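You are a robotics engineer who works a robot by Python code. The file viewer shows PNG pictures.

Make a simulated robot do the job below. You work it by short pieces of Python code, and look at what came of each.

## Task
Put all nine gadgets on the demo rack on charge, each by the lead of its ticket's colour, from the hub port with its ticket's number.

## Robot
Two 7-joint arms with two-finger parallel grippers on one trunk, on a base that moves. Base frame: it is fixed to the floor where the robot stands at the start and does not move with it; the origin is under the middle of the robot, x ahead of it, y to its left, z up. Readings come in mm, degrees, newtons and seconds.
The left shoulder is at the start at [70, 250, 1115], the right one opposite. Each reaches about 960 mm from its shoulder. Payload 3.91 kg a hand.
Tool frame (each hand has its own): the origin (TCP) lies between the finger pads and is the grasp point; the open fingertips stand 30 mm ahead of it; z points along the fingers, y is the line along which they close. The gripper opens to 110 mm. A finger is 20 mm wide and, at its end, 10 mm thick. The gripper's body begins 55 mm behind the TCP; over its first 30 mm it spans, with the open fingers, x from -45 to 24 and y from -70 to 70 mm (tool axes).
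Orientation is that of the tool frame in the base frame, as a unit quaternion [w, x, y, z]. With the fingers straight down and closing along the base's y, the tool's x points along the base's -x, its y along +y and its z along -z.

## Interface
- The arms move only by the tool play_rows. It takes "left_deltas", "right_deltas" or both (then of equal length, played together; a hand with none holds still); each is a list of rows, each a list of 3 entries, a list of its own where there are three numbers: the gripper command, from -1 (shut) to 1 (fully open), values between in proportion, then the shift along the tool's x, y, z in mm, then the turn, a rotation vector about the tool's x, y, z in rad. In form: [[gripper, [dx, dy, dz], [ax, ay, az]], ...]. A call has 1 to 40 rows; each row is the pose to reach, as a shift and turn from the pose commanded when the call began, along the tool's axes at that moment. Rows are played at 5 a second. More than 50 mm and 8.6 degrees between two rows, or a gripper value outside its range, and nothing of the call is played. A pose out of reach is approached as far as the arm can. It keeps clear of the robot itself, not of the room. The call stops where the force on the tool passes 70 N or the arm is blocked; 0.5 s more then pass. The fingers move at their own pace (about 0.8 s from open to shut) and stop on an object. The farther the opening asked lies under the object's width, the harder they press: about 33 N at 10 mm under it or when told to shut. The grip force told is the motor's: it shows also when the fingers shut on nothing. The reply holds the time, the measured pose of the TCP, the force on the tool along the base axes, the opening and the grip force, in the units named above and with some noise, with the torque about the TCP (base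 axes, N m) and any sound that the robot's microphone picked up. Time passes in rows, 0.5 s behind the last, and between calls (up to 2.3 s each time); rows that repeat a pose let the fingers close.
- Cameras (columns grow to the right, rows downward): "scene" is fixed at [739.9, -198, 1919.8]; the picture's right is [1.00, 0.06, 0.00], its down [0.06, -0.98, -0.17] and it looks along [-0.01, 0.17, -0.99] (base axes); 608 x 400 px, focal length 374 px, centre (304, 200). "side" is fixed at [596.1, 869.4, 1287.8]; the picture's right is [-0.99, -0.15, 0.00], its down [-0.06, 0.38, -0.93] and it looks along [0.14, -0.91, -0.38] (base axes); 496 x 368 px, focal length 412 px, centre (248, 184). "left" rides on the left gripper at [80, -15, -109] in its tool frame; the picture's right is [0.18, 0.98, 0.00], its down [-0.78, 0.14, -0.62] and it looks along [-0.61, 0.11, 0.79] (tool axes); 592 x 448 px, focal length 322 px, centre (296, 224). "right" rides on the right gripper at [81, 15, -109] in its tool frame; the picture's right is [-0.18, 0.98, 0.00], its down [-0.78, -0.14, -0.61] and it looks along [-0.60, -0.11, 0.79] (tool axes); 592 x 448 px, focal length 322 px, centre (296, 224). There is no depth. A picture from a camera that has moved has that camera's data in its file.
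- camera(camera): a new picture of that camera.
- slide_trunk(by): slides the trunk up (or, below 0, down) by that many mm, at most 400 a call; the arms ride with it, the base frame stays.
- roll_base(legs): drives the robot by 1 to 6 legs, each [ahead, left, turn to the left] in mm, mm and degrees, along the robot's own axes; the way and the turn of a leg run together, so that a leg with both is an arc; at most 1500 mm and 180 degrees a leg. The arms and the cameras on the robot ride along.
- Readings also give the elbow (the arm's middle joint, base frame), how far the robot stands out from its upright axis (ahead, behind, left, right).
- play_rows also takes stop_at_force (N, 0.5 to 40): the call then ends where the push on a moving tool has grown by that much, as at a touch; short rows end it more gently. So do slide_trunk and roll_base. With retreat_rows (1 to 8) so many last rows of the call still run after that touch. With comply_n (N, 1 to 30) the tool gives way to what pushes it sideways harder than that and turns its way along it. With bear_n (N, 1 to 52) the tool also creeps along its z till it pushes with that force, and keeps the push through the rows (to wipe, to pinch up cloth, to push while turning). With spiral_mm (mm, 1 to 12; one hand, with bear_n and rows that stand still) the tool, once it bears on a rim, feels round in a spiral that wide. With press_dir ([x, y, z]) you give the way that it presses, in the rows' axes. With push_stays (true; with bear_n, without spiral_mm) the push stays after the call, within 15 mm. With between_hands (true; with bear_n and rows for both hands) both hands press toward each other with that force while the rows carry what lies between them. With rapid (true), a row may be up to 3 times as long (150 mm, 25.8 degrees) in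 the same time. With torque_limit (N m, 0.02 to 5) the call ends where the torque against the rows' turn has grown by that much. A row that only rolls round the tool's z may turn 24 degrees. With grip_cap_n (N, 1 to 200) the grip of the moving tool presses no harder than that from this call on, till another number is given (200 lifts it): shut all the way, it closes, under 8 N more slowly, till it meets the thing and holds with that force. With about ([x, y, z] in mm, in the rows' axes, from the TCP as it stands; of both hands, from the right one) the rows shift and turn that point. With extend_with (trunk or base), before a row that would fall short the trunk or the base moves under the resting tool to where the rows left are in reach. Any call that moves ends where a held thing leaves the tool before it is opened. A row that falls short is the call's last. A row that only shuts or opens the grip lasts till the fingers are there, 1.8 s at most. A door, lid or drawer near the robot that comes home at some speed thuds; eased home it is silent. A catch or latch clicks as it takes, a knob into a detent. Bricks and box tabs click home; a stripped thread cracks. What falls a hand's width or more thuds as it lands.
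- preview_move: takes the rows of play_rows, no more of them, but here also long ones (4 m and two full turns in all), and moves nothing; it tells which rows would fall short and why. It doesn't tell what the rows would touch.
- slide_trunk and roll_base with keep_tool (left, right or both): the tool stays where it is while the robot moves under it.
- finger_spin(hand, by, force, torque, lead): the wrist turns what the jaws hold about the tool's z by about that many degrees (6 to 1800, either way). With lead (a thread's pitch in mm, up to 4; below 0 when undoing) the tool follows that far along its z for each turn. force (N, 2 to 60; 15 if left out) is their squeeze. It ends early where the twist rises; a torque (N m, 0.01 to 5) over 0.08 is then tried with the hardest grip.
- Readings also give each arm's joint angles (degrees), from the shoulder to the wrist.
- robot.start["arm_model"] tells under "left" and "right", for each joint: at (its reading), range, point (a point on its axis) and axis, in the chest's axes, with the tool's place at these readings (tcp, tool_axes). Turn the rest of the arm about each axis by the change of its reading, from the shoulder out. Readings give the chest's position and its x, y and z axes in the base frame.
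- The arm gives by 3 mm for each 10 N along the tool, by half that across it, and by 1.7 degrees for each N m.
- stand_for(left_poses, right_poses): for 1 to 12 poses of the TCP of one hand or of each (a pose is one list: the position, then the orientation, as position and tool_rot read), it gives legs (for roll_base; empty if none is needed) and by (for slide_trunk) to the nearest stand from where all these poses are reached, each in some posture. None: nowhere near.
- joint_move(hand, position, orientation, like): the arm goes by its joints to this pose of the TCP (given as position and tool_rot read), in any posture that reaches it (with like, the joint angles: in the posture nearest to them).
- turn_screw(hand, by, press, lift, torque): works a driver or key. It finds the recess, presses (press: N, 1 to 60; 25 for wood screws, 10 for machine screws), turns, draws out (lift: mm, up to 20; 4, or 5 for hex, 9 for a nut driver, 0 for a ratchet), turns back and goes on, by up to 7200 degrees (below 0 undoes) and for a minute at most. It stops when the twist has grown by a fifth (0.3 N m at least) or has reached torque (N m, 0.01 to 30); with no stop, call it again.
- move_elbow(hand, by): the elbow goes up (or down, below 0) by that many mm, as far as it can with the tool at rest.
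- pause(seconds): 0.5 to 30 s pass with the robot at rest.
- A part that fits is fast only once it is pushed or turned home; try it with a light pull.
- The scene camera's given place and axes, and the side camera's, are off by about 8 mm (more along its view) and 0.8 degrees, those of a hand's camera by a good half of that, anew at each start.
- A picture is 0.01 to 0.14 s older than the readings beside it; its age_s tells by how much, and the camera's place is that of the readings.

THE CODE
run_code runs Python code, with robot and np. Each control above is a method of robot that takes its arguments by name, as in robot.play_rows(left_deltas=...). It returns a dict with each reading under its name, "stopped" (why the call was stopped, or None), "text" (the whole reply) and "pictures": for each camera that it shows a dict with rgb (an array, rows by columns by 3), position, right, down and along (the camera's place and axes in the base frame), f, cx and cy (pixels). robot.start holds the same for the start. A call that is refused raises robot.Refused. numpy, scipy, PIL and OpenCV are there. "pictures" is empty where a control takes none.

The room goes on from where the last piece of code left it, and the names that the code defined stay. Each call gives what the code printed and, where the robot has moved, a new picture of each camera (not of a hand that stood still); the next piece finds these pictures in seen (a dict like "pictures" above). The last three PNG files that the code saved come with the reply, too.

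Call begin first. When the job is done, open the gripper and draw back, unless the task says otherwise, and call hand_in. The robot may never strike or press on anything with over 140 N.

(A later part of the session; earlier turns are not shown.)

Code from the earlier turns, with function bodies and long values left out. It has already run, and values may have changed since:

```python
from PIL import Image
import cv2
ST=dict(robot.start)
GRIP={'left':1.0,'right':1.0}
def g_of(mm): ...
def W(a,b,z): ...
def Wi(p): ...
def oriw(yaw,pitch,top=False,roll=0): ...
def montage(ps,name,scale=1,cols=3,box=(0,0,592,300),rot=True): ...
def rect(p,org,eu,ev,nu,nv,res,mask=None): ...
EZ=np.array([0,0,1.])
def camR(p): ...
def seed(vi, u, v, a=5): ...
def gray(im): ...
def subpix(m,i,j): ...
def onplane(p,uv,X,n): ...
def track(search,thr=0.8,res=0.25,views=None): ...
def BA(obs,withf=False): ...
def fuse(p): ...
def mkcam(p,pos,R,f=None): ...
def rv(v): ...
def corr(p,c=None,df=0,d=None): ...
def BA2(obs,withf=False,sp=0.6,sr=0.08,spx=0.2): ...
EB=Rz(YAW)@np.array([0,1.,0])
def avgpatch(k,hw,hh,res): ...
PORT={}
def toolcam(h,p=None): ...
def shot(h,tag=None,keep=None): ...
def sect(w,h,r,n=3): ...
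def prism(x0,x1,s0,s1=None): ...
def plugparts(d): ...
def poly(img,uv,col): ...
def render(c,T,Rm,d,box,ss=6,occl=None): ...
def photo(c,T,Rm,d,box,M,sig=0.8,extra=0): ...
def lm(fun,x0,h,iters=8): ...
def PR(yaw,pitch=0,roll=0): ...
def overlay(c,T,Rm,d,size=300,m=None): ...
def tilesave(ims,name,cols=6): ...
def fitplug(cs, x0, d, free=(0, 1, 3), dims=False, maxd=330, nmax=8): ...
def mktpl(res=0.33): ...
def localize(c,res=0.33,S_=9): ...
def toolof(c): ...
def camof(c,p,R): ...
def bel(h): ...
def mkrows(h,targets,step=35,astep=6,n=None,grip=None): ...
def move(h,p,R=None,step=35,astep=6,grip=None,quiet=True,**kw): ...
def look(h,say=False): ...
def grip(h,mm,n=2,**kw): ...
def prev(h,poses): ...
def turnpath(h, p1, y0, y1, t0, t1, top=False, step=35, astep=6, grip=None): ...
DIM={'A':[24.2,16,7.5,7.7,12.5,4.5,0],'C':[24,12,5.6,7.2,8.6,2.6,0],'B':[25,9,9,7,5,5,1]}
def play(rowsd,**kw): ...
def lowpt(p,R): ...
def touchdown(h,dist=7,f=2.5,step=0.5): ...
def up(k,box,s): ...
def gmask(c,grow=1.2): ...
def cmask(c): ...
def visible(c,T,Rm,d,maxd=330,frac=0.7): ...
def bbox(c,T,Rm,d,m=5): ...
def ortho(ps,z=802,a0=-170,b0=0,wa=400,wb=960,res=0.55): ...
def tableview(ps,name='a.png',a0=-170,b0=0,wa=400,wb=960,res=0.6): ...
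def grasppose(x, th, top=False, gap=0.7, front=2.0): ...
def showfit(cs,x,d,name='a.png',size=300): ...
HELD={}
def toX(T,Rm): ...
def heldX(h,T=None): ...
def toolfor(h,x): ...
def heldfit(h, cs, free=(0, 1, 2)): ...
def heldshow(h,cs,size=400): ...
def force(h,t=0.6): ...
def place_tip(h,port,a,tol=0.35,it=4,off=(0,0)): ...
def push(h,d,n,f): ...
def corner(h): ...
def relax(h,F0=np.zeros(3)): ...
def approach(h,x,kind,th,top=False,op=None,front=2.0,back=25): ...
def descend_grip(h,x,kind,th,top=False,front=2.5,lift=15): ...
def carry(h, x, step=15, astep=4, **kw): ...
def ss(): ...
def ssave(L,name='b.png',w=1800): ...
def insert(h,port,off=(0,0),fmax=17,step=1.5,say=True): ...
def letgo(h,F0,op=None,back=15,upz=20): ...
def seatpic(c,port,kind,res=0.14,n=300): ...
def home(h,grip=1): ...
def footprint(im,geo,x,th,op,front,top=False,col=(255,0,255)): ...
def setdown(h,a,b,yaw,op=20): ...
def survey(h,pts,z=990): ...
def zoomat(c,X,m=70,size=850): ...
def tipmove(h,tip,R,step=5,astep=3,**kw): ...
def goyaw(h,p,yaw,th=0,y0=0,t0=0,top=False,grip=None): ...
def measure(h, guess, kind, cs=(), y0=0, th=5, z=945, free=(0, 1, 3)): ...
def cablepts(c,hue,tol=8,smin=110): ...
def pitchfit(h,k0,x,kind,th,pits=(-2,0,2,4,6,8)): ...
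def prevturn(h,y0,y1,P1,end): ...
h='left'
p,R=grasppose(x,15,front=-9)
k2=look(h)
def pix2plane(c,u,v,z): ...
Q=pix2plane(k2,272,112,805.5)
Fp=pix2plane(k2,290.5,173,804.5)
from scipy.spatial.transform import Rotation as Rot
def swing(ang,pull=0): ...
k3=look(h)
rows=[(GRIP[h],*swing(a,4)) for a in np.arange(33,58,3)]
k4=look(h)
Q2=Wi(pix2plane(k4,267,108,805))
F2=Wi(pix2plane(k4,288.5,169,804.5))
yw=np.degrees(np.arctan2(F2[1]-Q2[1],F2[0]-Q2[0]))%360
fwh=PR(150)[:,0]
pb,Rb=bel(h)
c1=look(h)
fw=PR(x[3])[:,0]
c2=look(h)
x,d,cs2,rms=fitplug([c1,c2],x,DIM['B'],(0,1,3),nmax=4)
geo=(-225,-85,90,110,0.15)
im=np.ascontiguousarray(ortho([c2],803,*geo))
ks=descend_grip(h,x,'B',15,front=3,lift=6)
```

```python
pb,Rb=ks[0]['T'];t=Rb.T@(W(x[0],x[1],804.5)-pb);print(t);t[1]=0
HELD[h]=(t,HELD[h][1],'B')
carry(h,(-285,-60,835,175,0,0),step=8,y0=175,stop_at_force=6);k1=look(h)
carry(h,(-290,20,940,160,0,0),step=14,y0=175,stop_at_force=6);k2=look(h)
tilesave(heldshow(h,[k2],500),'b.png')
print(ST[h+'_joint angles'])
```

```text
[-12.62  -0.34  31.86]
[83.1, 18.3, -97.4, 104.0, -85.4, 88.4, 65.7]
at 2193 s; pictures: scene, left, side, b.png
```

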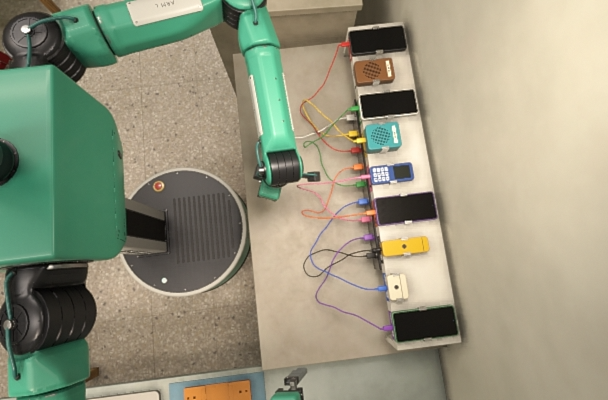

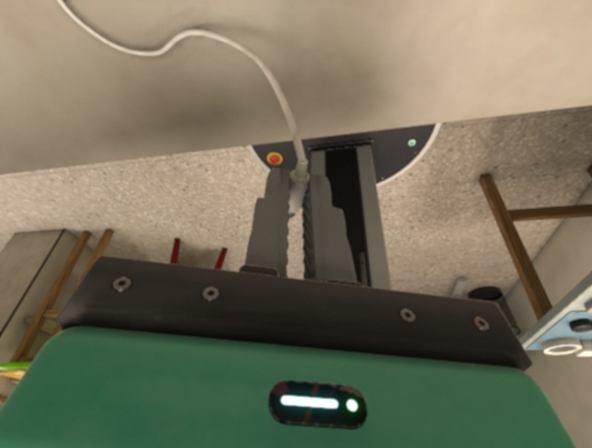

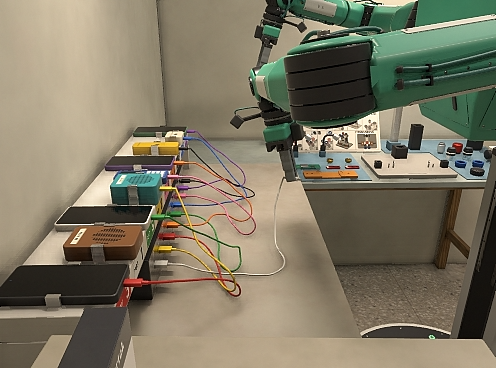

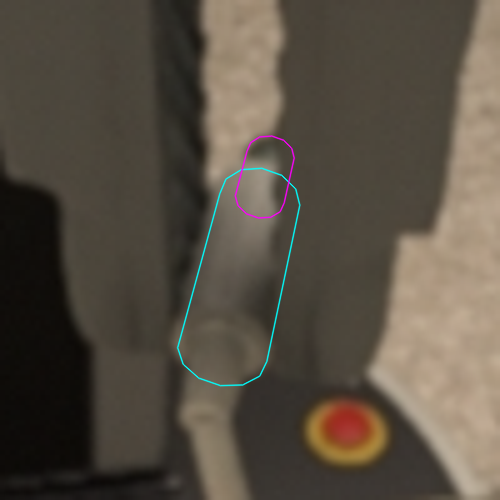

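```python
carry(h,(-260,130,1050,100,0,0),step=14,y0=160,stop_at_force=6);look(h)
carry(h,(-190,230,1060,30,0,0),step=14,stop_at_force=6);look(h)
s1=robot.camera(camera='side')['pictures']['side']['rgb']
P=Wi(PORT['g1']);print(P)
carry(h,(-120,P[1],1020,0,0,0),step=14,stop_at_force=6);look(h)
carry(h,(-65,P[1],P[2]+25,0,0,0),step=12,stop_at_force=6);k1=look(h)
carry(h,(-30,P[1],P[2]+1,0,0,0),step=6,stop_at_force=6);k2=look(h)
print(heldX(h),k2['nloc'],ST[h+'_force'])
im=rect(k2,PORT['g1'],-EB,-EZ,400,400,0.08).copy();cv2.drawMarker(im,(200,200),(0,255,255),cv2.MARKER_CROSS,60,1)
tilesave([im]+heldshow(h,[k2],400),'b.png')
s2=robot.camera(camera='side')['pictures']['side']['rgb']
Image.fromarray(np.hstack([s1[120:320,100:300],s2[120:320,100:300]])).resize((1500,750),Image.LANCZOS).save('a.png')
```

```text
[ -0.17 294.4  947.78]
[-30.41 294.96 948.1   -0.2    0.17   0.25] 4 [0.7, 0.4, 0.3]
at 2218 s; pictures: scene, left, side, b.png, a.png
```

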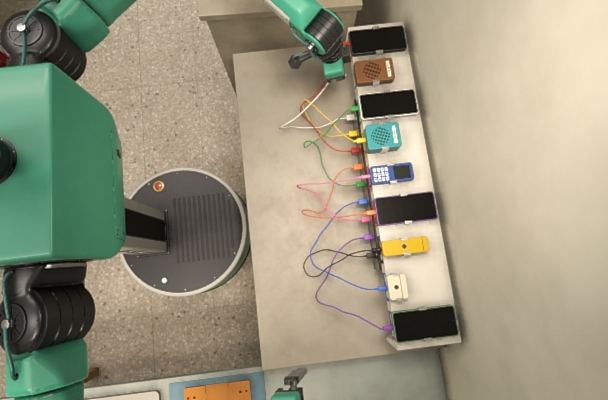

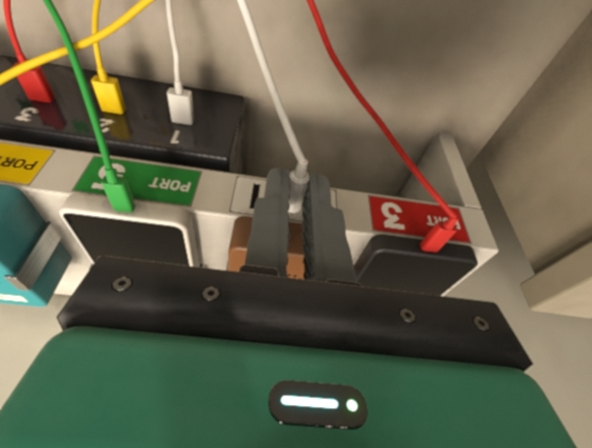

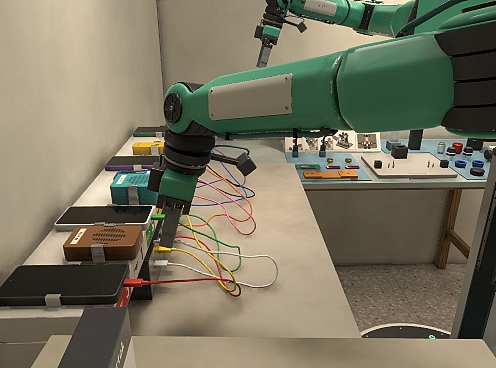

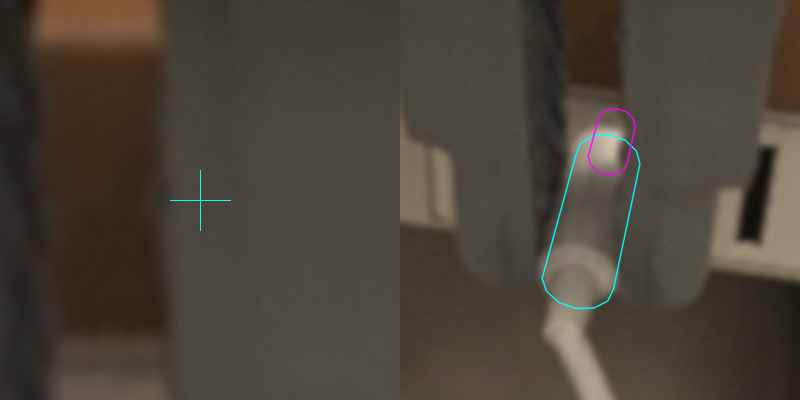

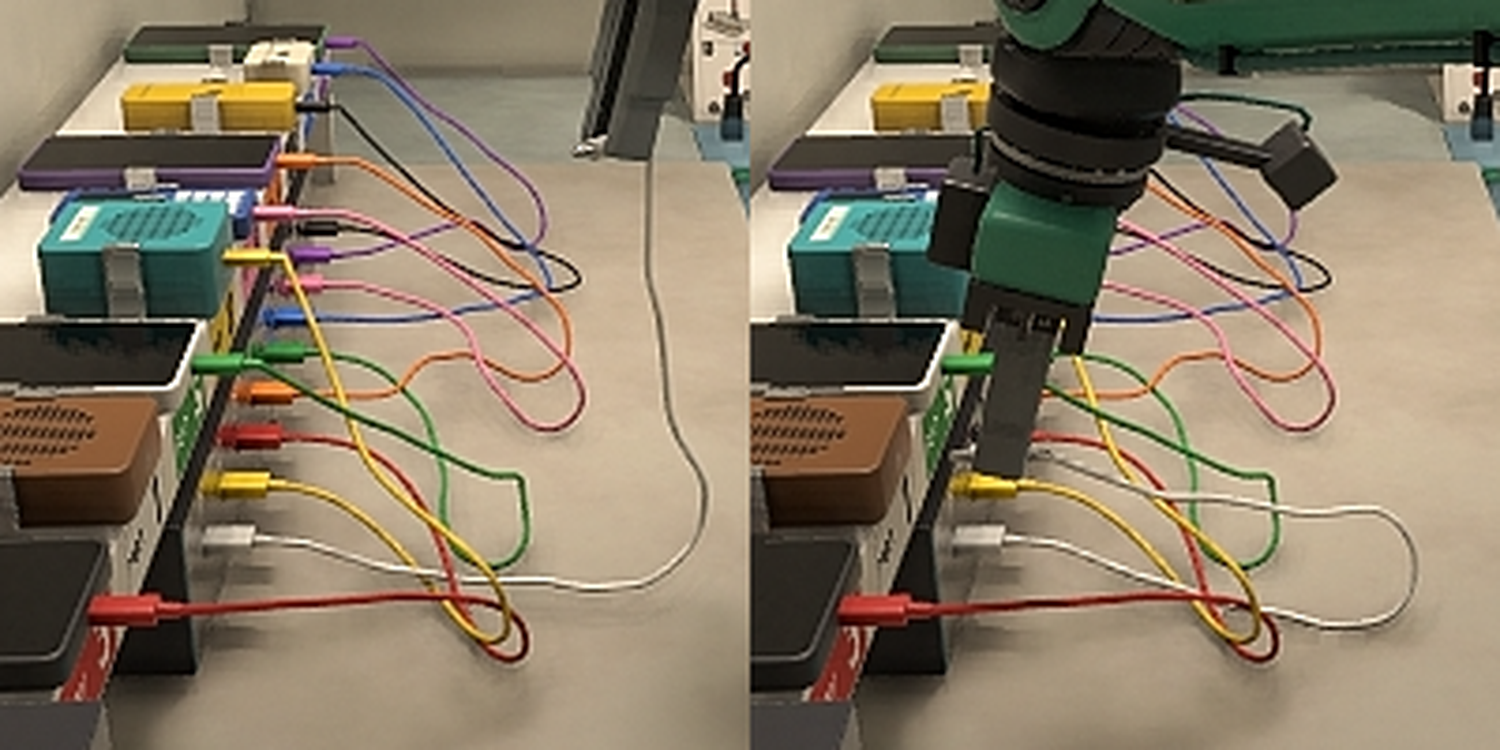

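```python
ok,F0,c=insert(h,'g1',step=1.2)
tilesave(heldshow(h,[c],400),'b.png')
```

```text
at [-12.08   0.49   0.02   0.17   0.19  -0.09] n 3
SOUND heard snap
a -10.5 (0.5 0.3) F 0 -0 1 n3 | a -9.4 (-0.2 0.3) F 0 0 1 n3 | a -9.2 (-0.3 -0.3) F 1 1 0 n3 | a -7.6 (-0.1 -0.8) F -2 -1 -2 n3 | a -6.5 (-0.1 -0.8) F -4 -1 -2 n3 | a -5.9 (-0.1 -0.8) F -4 -1 -3 n3 | a -4.8 (-0.1 -0.8) F -5 -1 -1 n3 | a -4.6 (-0.1 -0.8) F -6 0 -1 n3 | a -3.8 (-0.1 -0.9) F -8 0 -1 n3 | a -3.2 (-0.1 -0.8) F -10 1 -2 n3 | a -2.9 (-0.2 -0.8) F -10 1 -1 n3 | a 0.1 (-0.1 -0.9) F -8 -0 -1 n3 snap | a 1.1 (-0.1 -0.9) F -9 -0 -1 n3 | a 1.1 (-0.1 -0.9) F -12 0 -1 n3 | a 1.1 (-0.2 -0.9) F -14 1 -2 n3 | a 1.1 (-0.2 -0.8) F -20 2 0 n3
IN snap True corner -2.1
at 2255 s; pictures: scene, left, side, b.png
```

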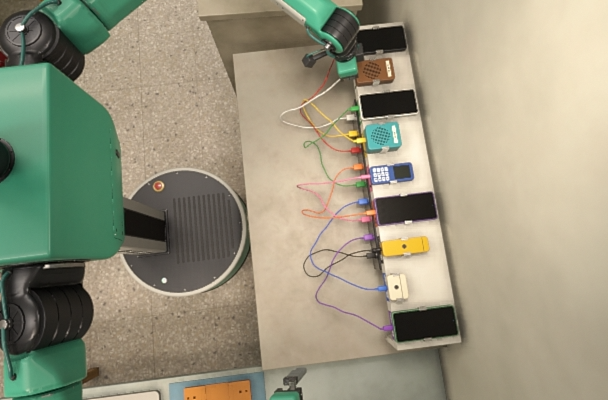

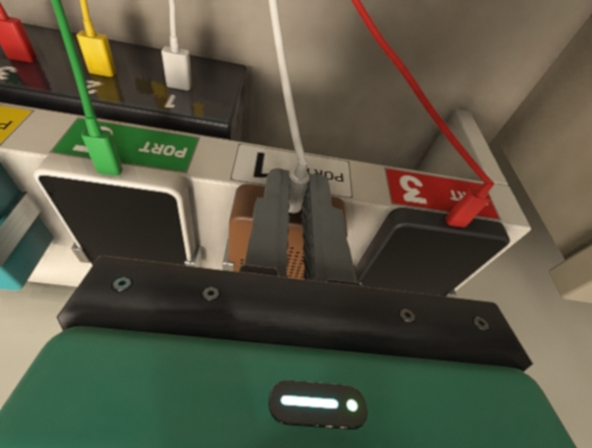

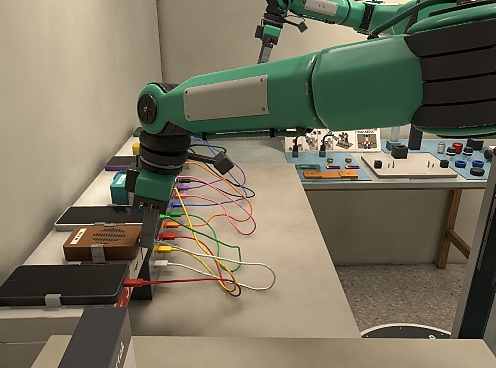

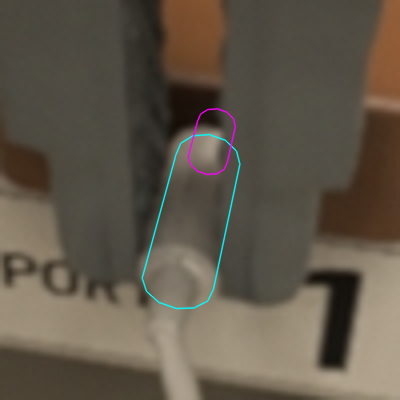

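```python
k1,k2=letgo(h,F0,back=6,upz=25)
move(h,W(-75,294,1050),oriw(0,3),grip=1)
print(list(PORT.keys()))
KG={'g0':'C','g1':'B','g2':'C','g3':'C','g4':'B','g5':'C','g6':'B','g7':'C','g8':'C'}
pics={}
for g in ['g0','g1','g2','g3','g4']:
    b=Wi(PORT[g])[1];move('left',W(-75,min(b,375),1040),oriw(0,3),grip=1);pics[g]=look('left')
move('left',W(-200,330,1130),oriw(0,15),grip=1)
h='right'
move(h,W(-150,-392,1080),oriw(0,5),grip=1)
for g in ['g8','g7','g6','g5']:
    b=Wi(PORT[g])[1];move(h,W(-75,b,1040),oriw(0,3),grip=1);pics[g]=look(h)
move(h,W(-180,-300,1120),oriw(0,10),grip=1)
ims=[seatpic(pics['g%d'%i],'g%d'%i,KG['g%d'%i]) for i in range(9)]
Image.fromarray(np.vstack([np.hstack(ims[:5]),np.hstack(ims[5:]+[np.zeros_like(ims[0])])])).save('a.png')
hk=[k for k in PORT if not str(k).startswith('g')];print(hk)
def nearest(b): return pics[min(pics,key=lambda g:abs(Wi(pics[g]['position'])[1]-b-0))]
ims=[seatpic(nearest(Wi(PORT[k])[1]),k,'A',res=0.16) for k in hk]
Image.fromarray(np.vstack([np.hstack(ims[:5]),np.hstack(ims[5:]+[np.zeros_like(ims[0])])])).save('b.png')
Image.fromarray(np.vstack([np.hstack([pics[g]['rgb'][:270][::-1,::-1] for g in gs]) for gs in (('g1','g3'),('g5','g7'))])).resize((1600,730),Image.LANCZOS).save('c.png')
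```

```text
relaxed [ 2.83 -1.22 -2.4 ] [  0.96 294.23 946.9    0.16   0.12  -0.14]
['hp1', 'hp2', 'hp3', 'hp4', 'hp5', 'hp6', 'hp7', 'hp8', 'hp9', 'g0', 'g1', 'g2', 'g3', 'g4', 'g5', 'g6', 'g7', 'g8']
['hp1', 'hp2', 'hp3', 'hp4', 'hp5', 'hp6', 'hp7', 'hp8', 'hp9']
at 2285 s; pictures: scene, right, left, side, a.png, b.png, c.png
```

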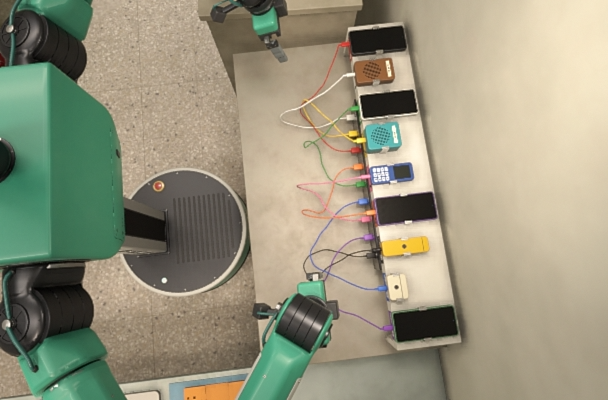

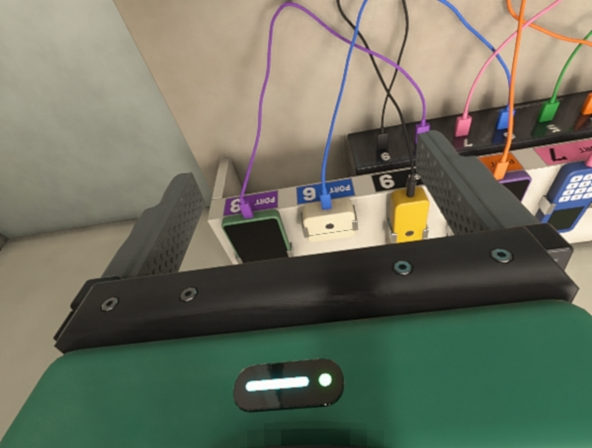

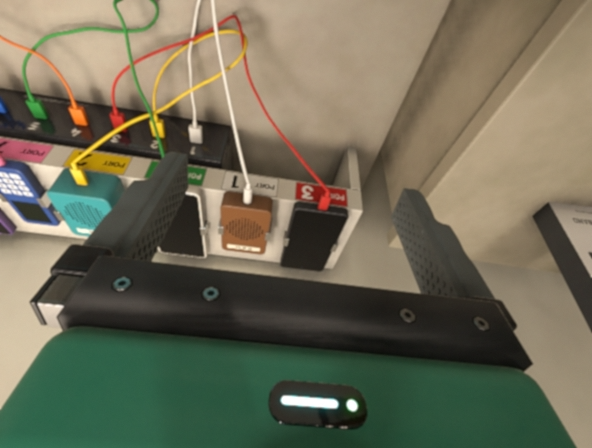

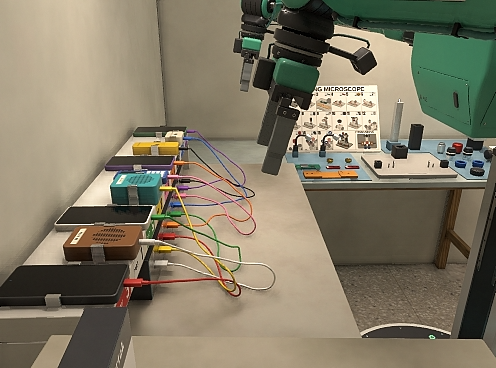

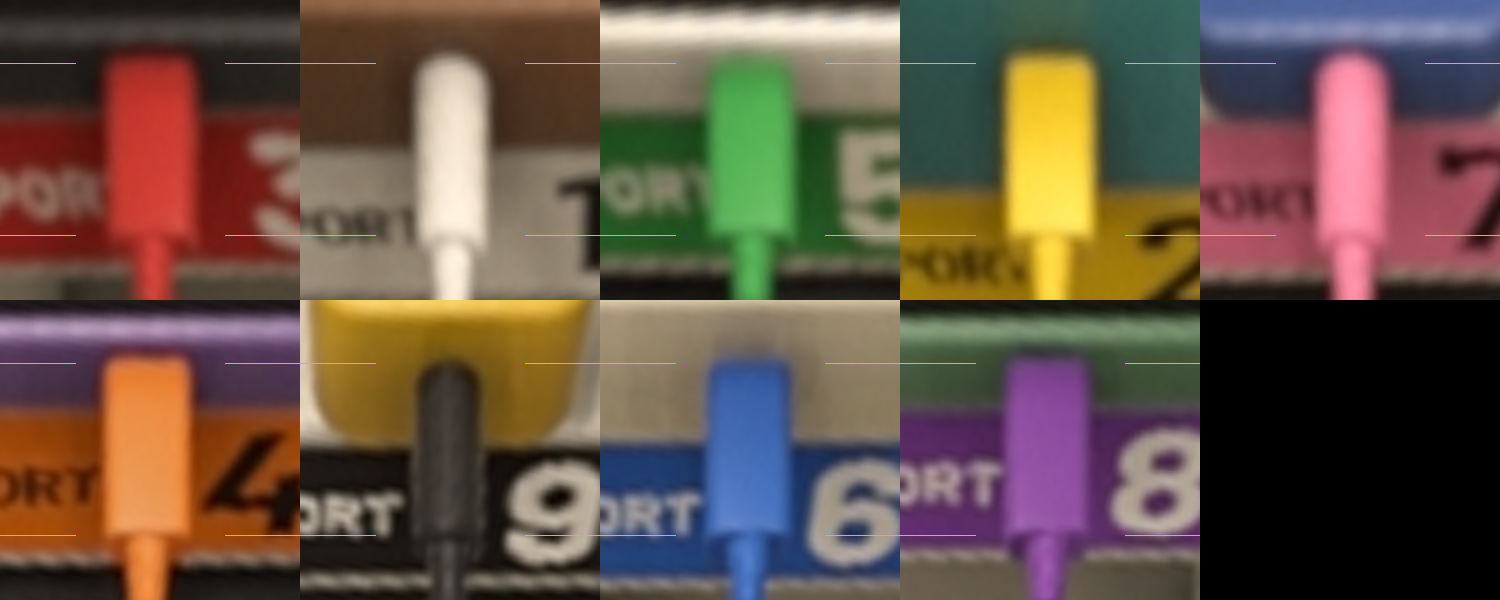

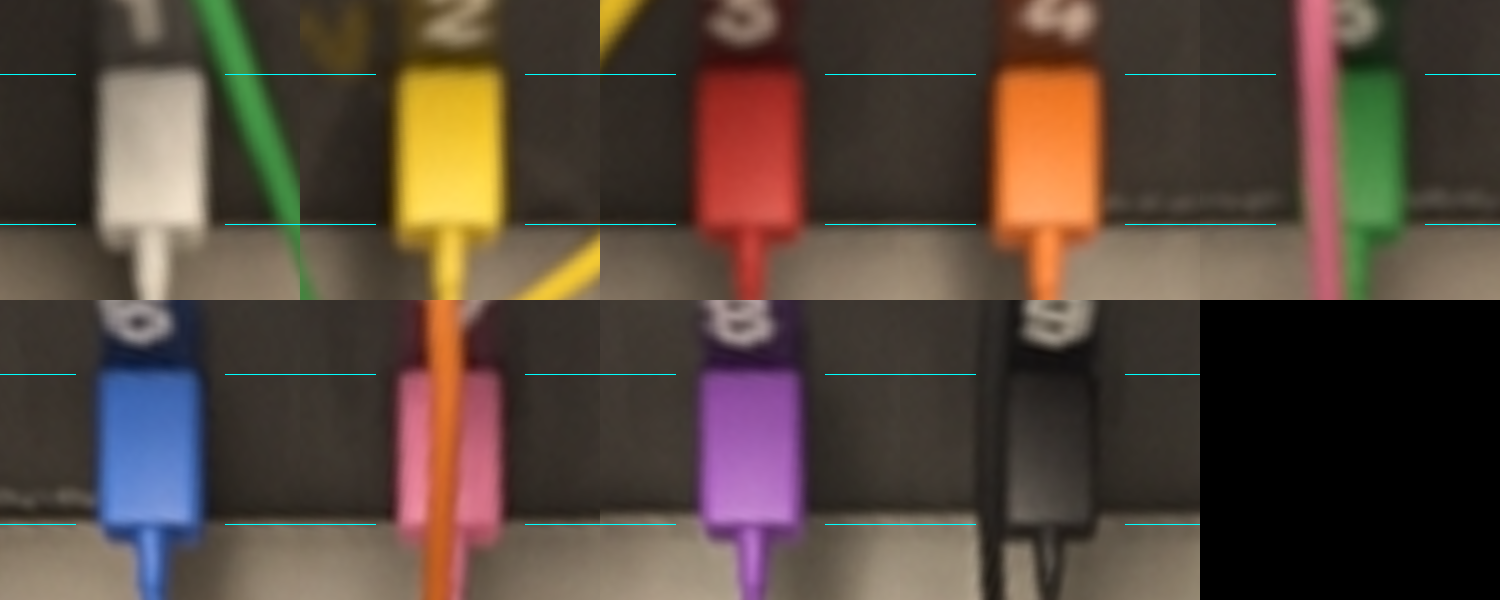

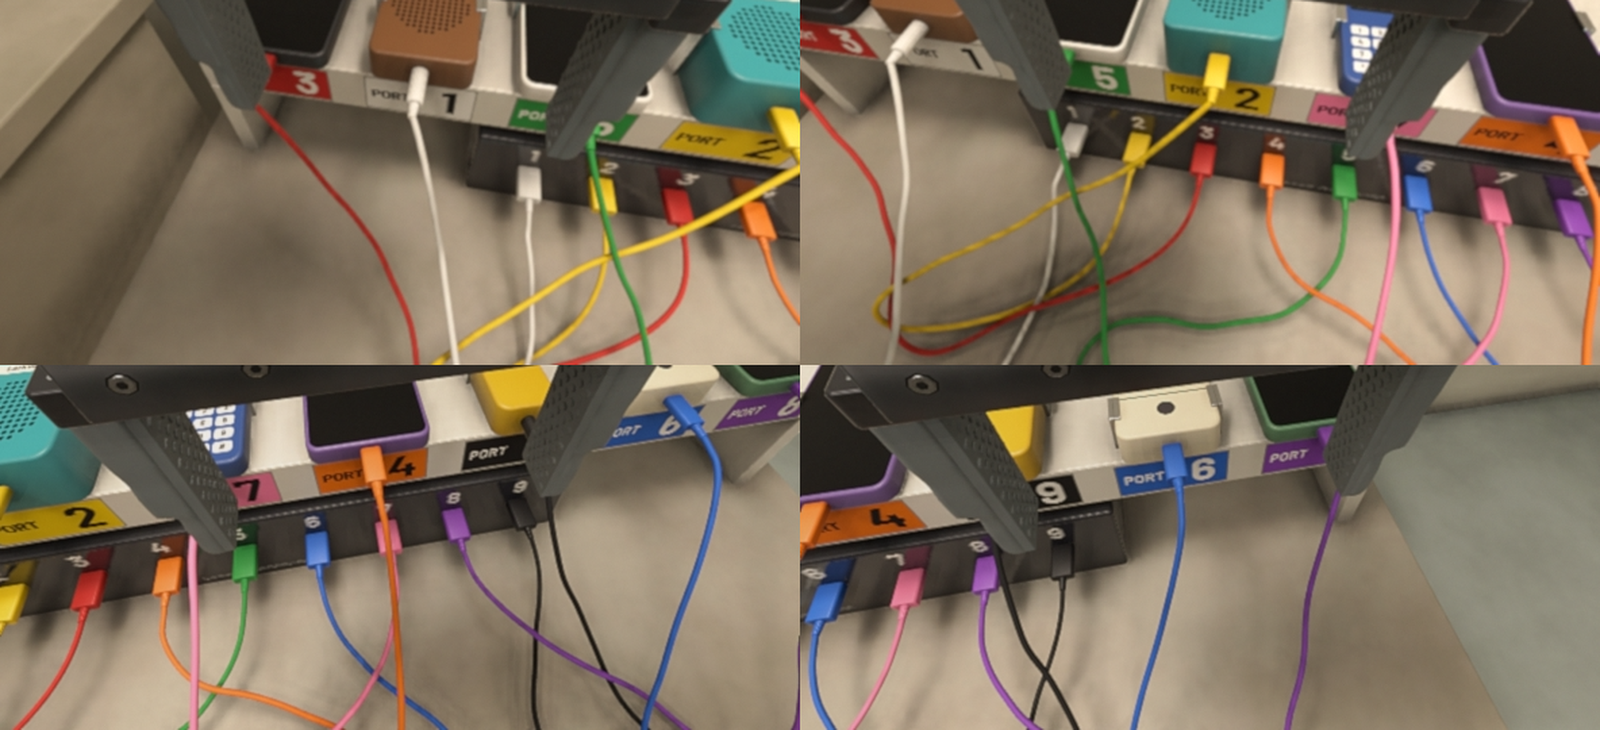

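```python
move('right',W(-260,-420,1160),oriw(0,15),grip=1)
move('left',W(-240,340,1160),oriw(0,15),grip=1)
r=robot.pause(seconds=5);print(r['text'][:900])
sc=robot.camera(camera='scene')['pictures']['scene']['rgb'];sd=robot.camera(camera='side')['pictures']['side']['rgb']
s0=robot.start['pictures']
Image.fromarray(np.hstack([s0['scene']['rgb'][:380,220:480],sc[:380,220:480]])).resize((1300,950),Image.LANCZOS).save('a.png')
Image.fromarray(np.hstack([s0['side']['rgb'][100:340,:320],sd[100:340,:320]])).resize((1600,600),Image.LANCZOS).save('b.png')
```

```text
time: 2292.7
left_position: [605.5, 336.8, 1159.4]
left_tool_rot: [0.132, -0.086, 0.987, 0.012]
left_force: [-0.2, -0.3, 0.3]
left_mean force: [0.01, -0.17, -0.1]
left_torque: [0.03, -0.02, -0.01]
left_opening: 110.1
left_grip_force: 0.0
left_joint angles: [105.3, 72.5, -92.5, 127.1, -91.6, 87.9, -125.8]
left_elbow: [276.9, 571.3, 1295.0]
right_position: [720.8, -413.3, 1162.1]
right_tool_rot: [0.128, -0.088, 0.988, 0.01]
right_force: [-0.3, -0.4, 1.0]
right_mean force: [0.05, -0.01, -0.05]
right_torque: [-0.01, 0.02, -0.03]
right_opening: 109.3
right_grip_force: 0.1
right_joint angles: [106.2, 85.0, -92.1, 125.2, -90.6, 89.5, -139.5]
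right_elbow: [425.8, -698.8, 1275.8]
trunk travel left (down, up): [-694.0, 246.0]
robot x, y, heading: [189.4, -82.3, 10.3]
stands out: [512.0, 290.0, 698.0, 720.0]
chest position: [193.4, -80.5, 1261.8]
chest axes: [[0.9835, 0.1808, -0.0026], [-0.1808, 0.
at 2293 s; pictures: scene, right, left, side, a.png, b.png
```

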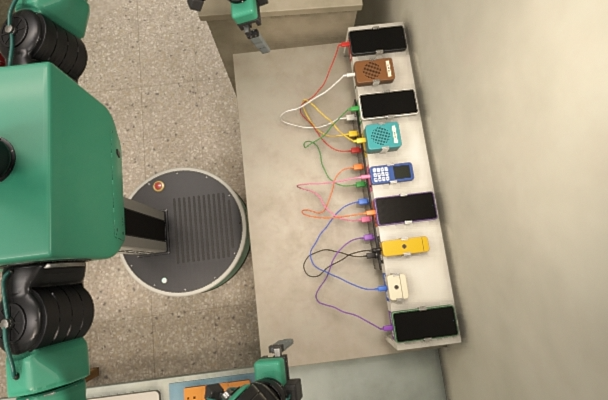

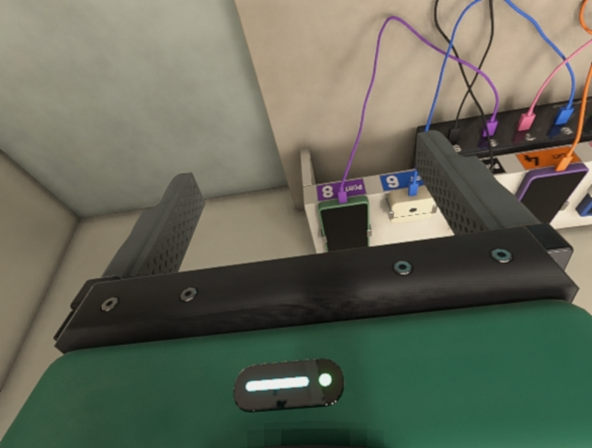

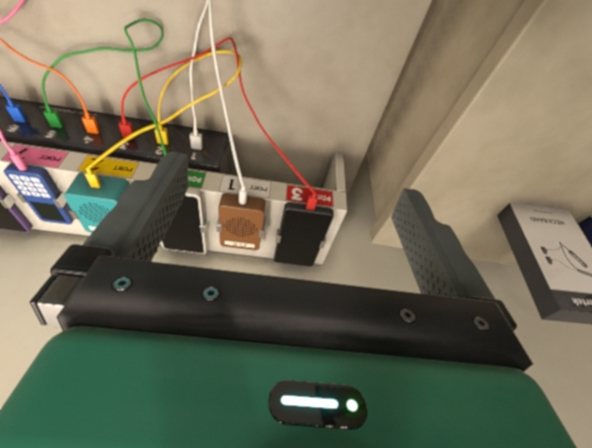

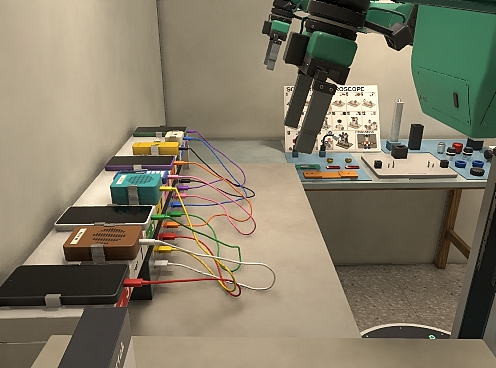

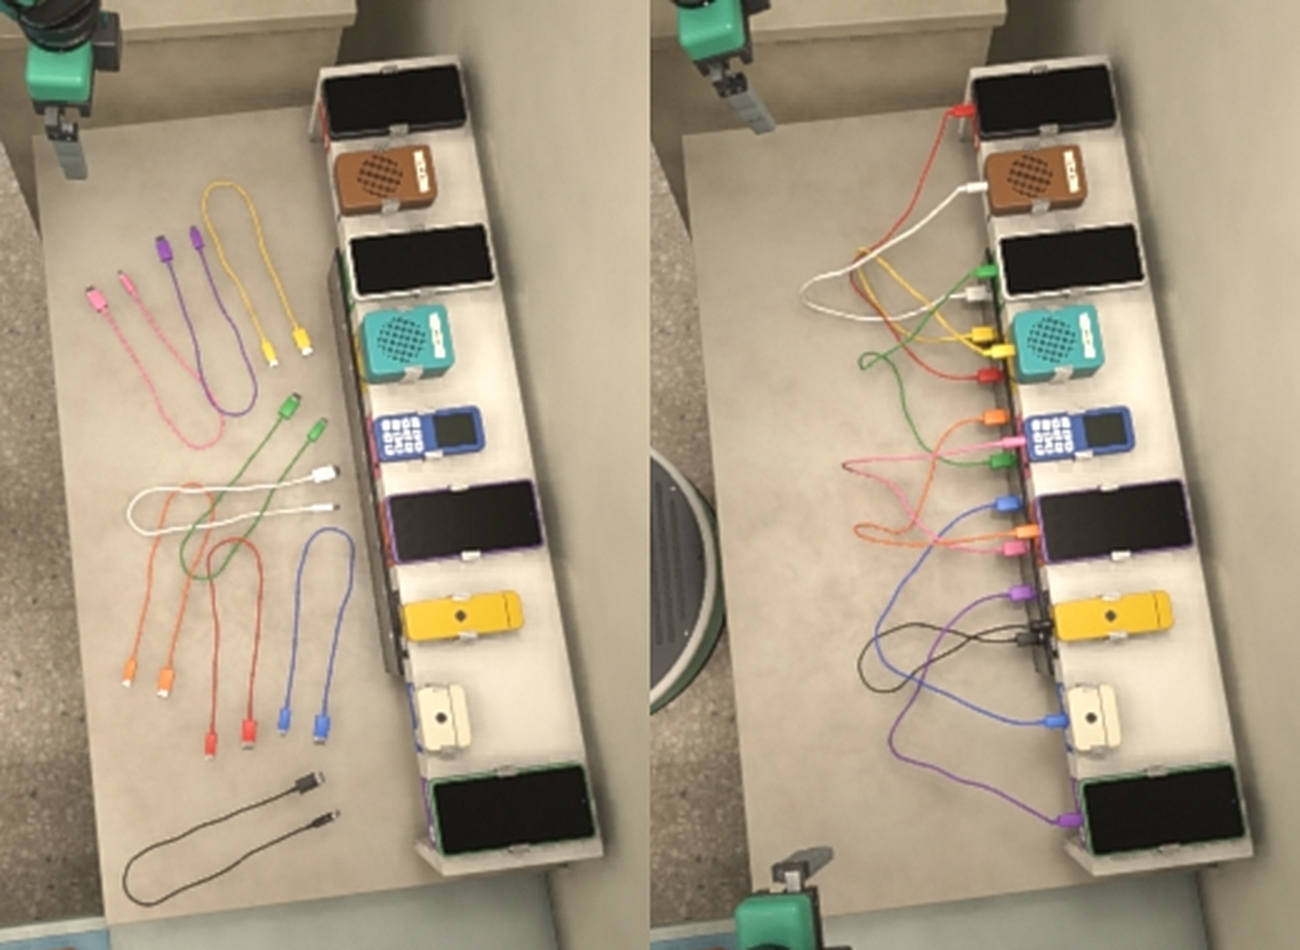

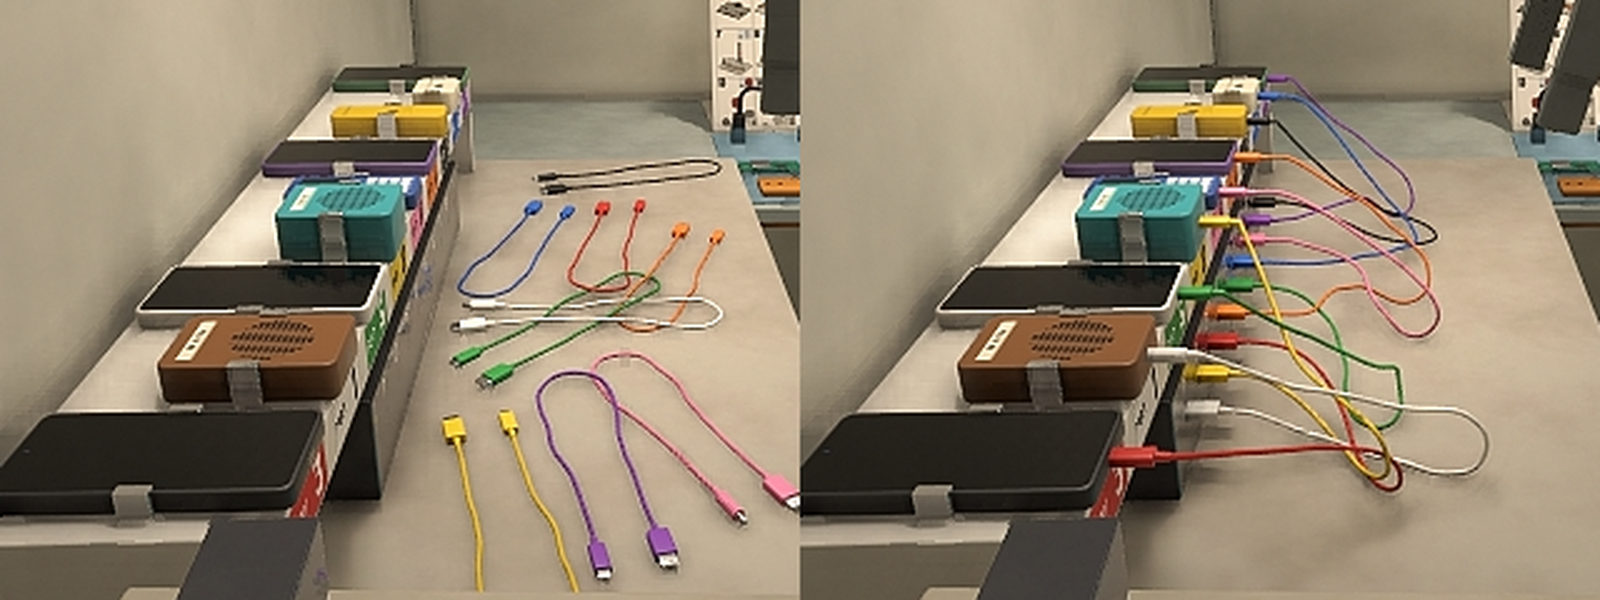

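Request:
hand_in()

```text
Handed in.
```

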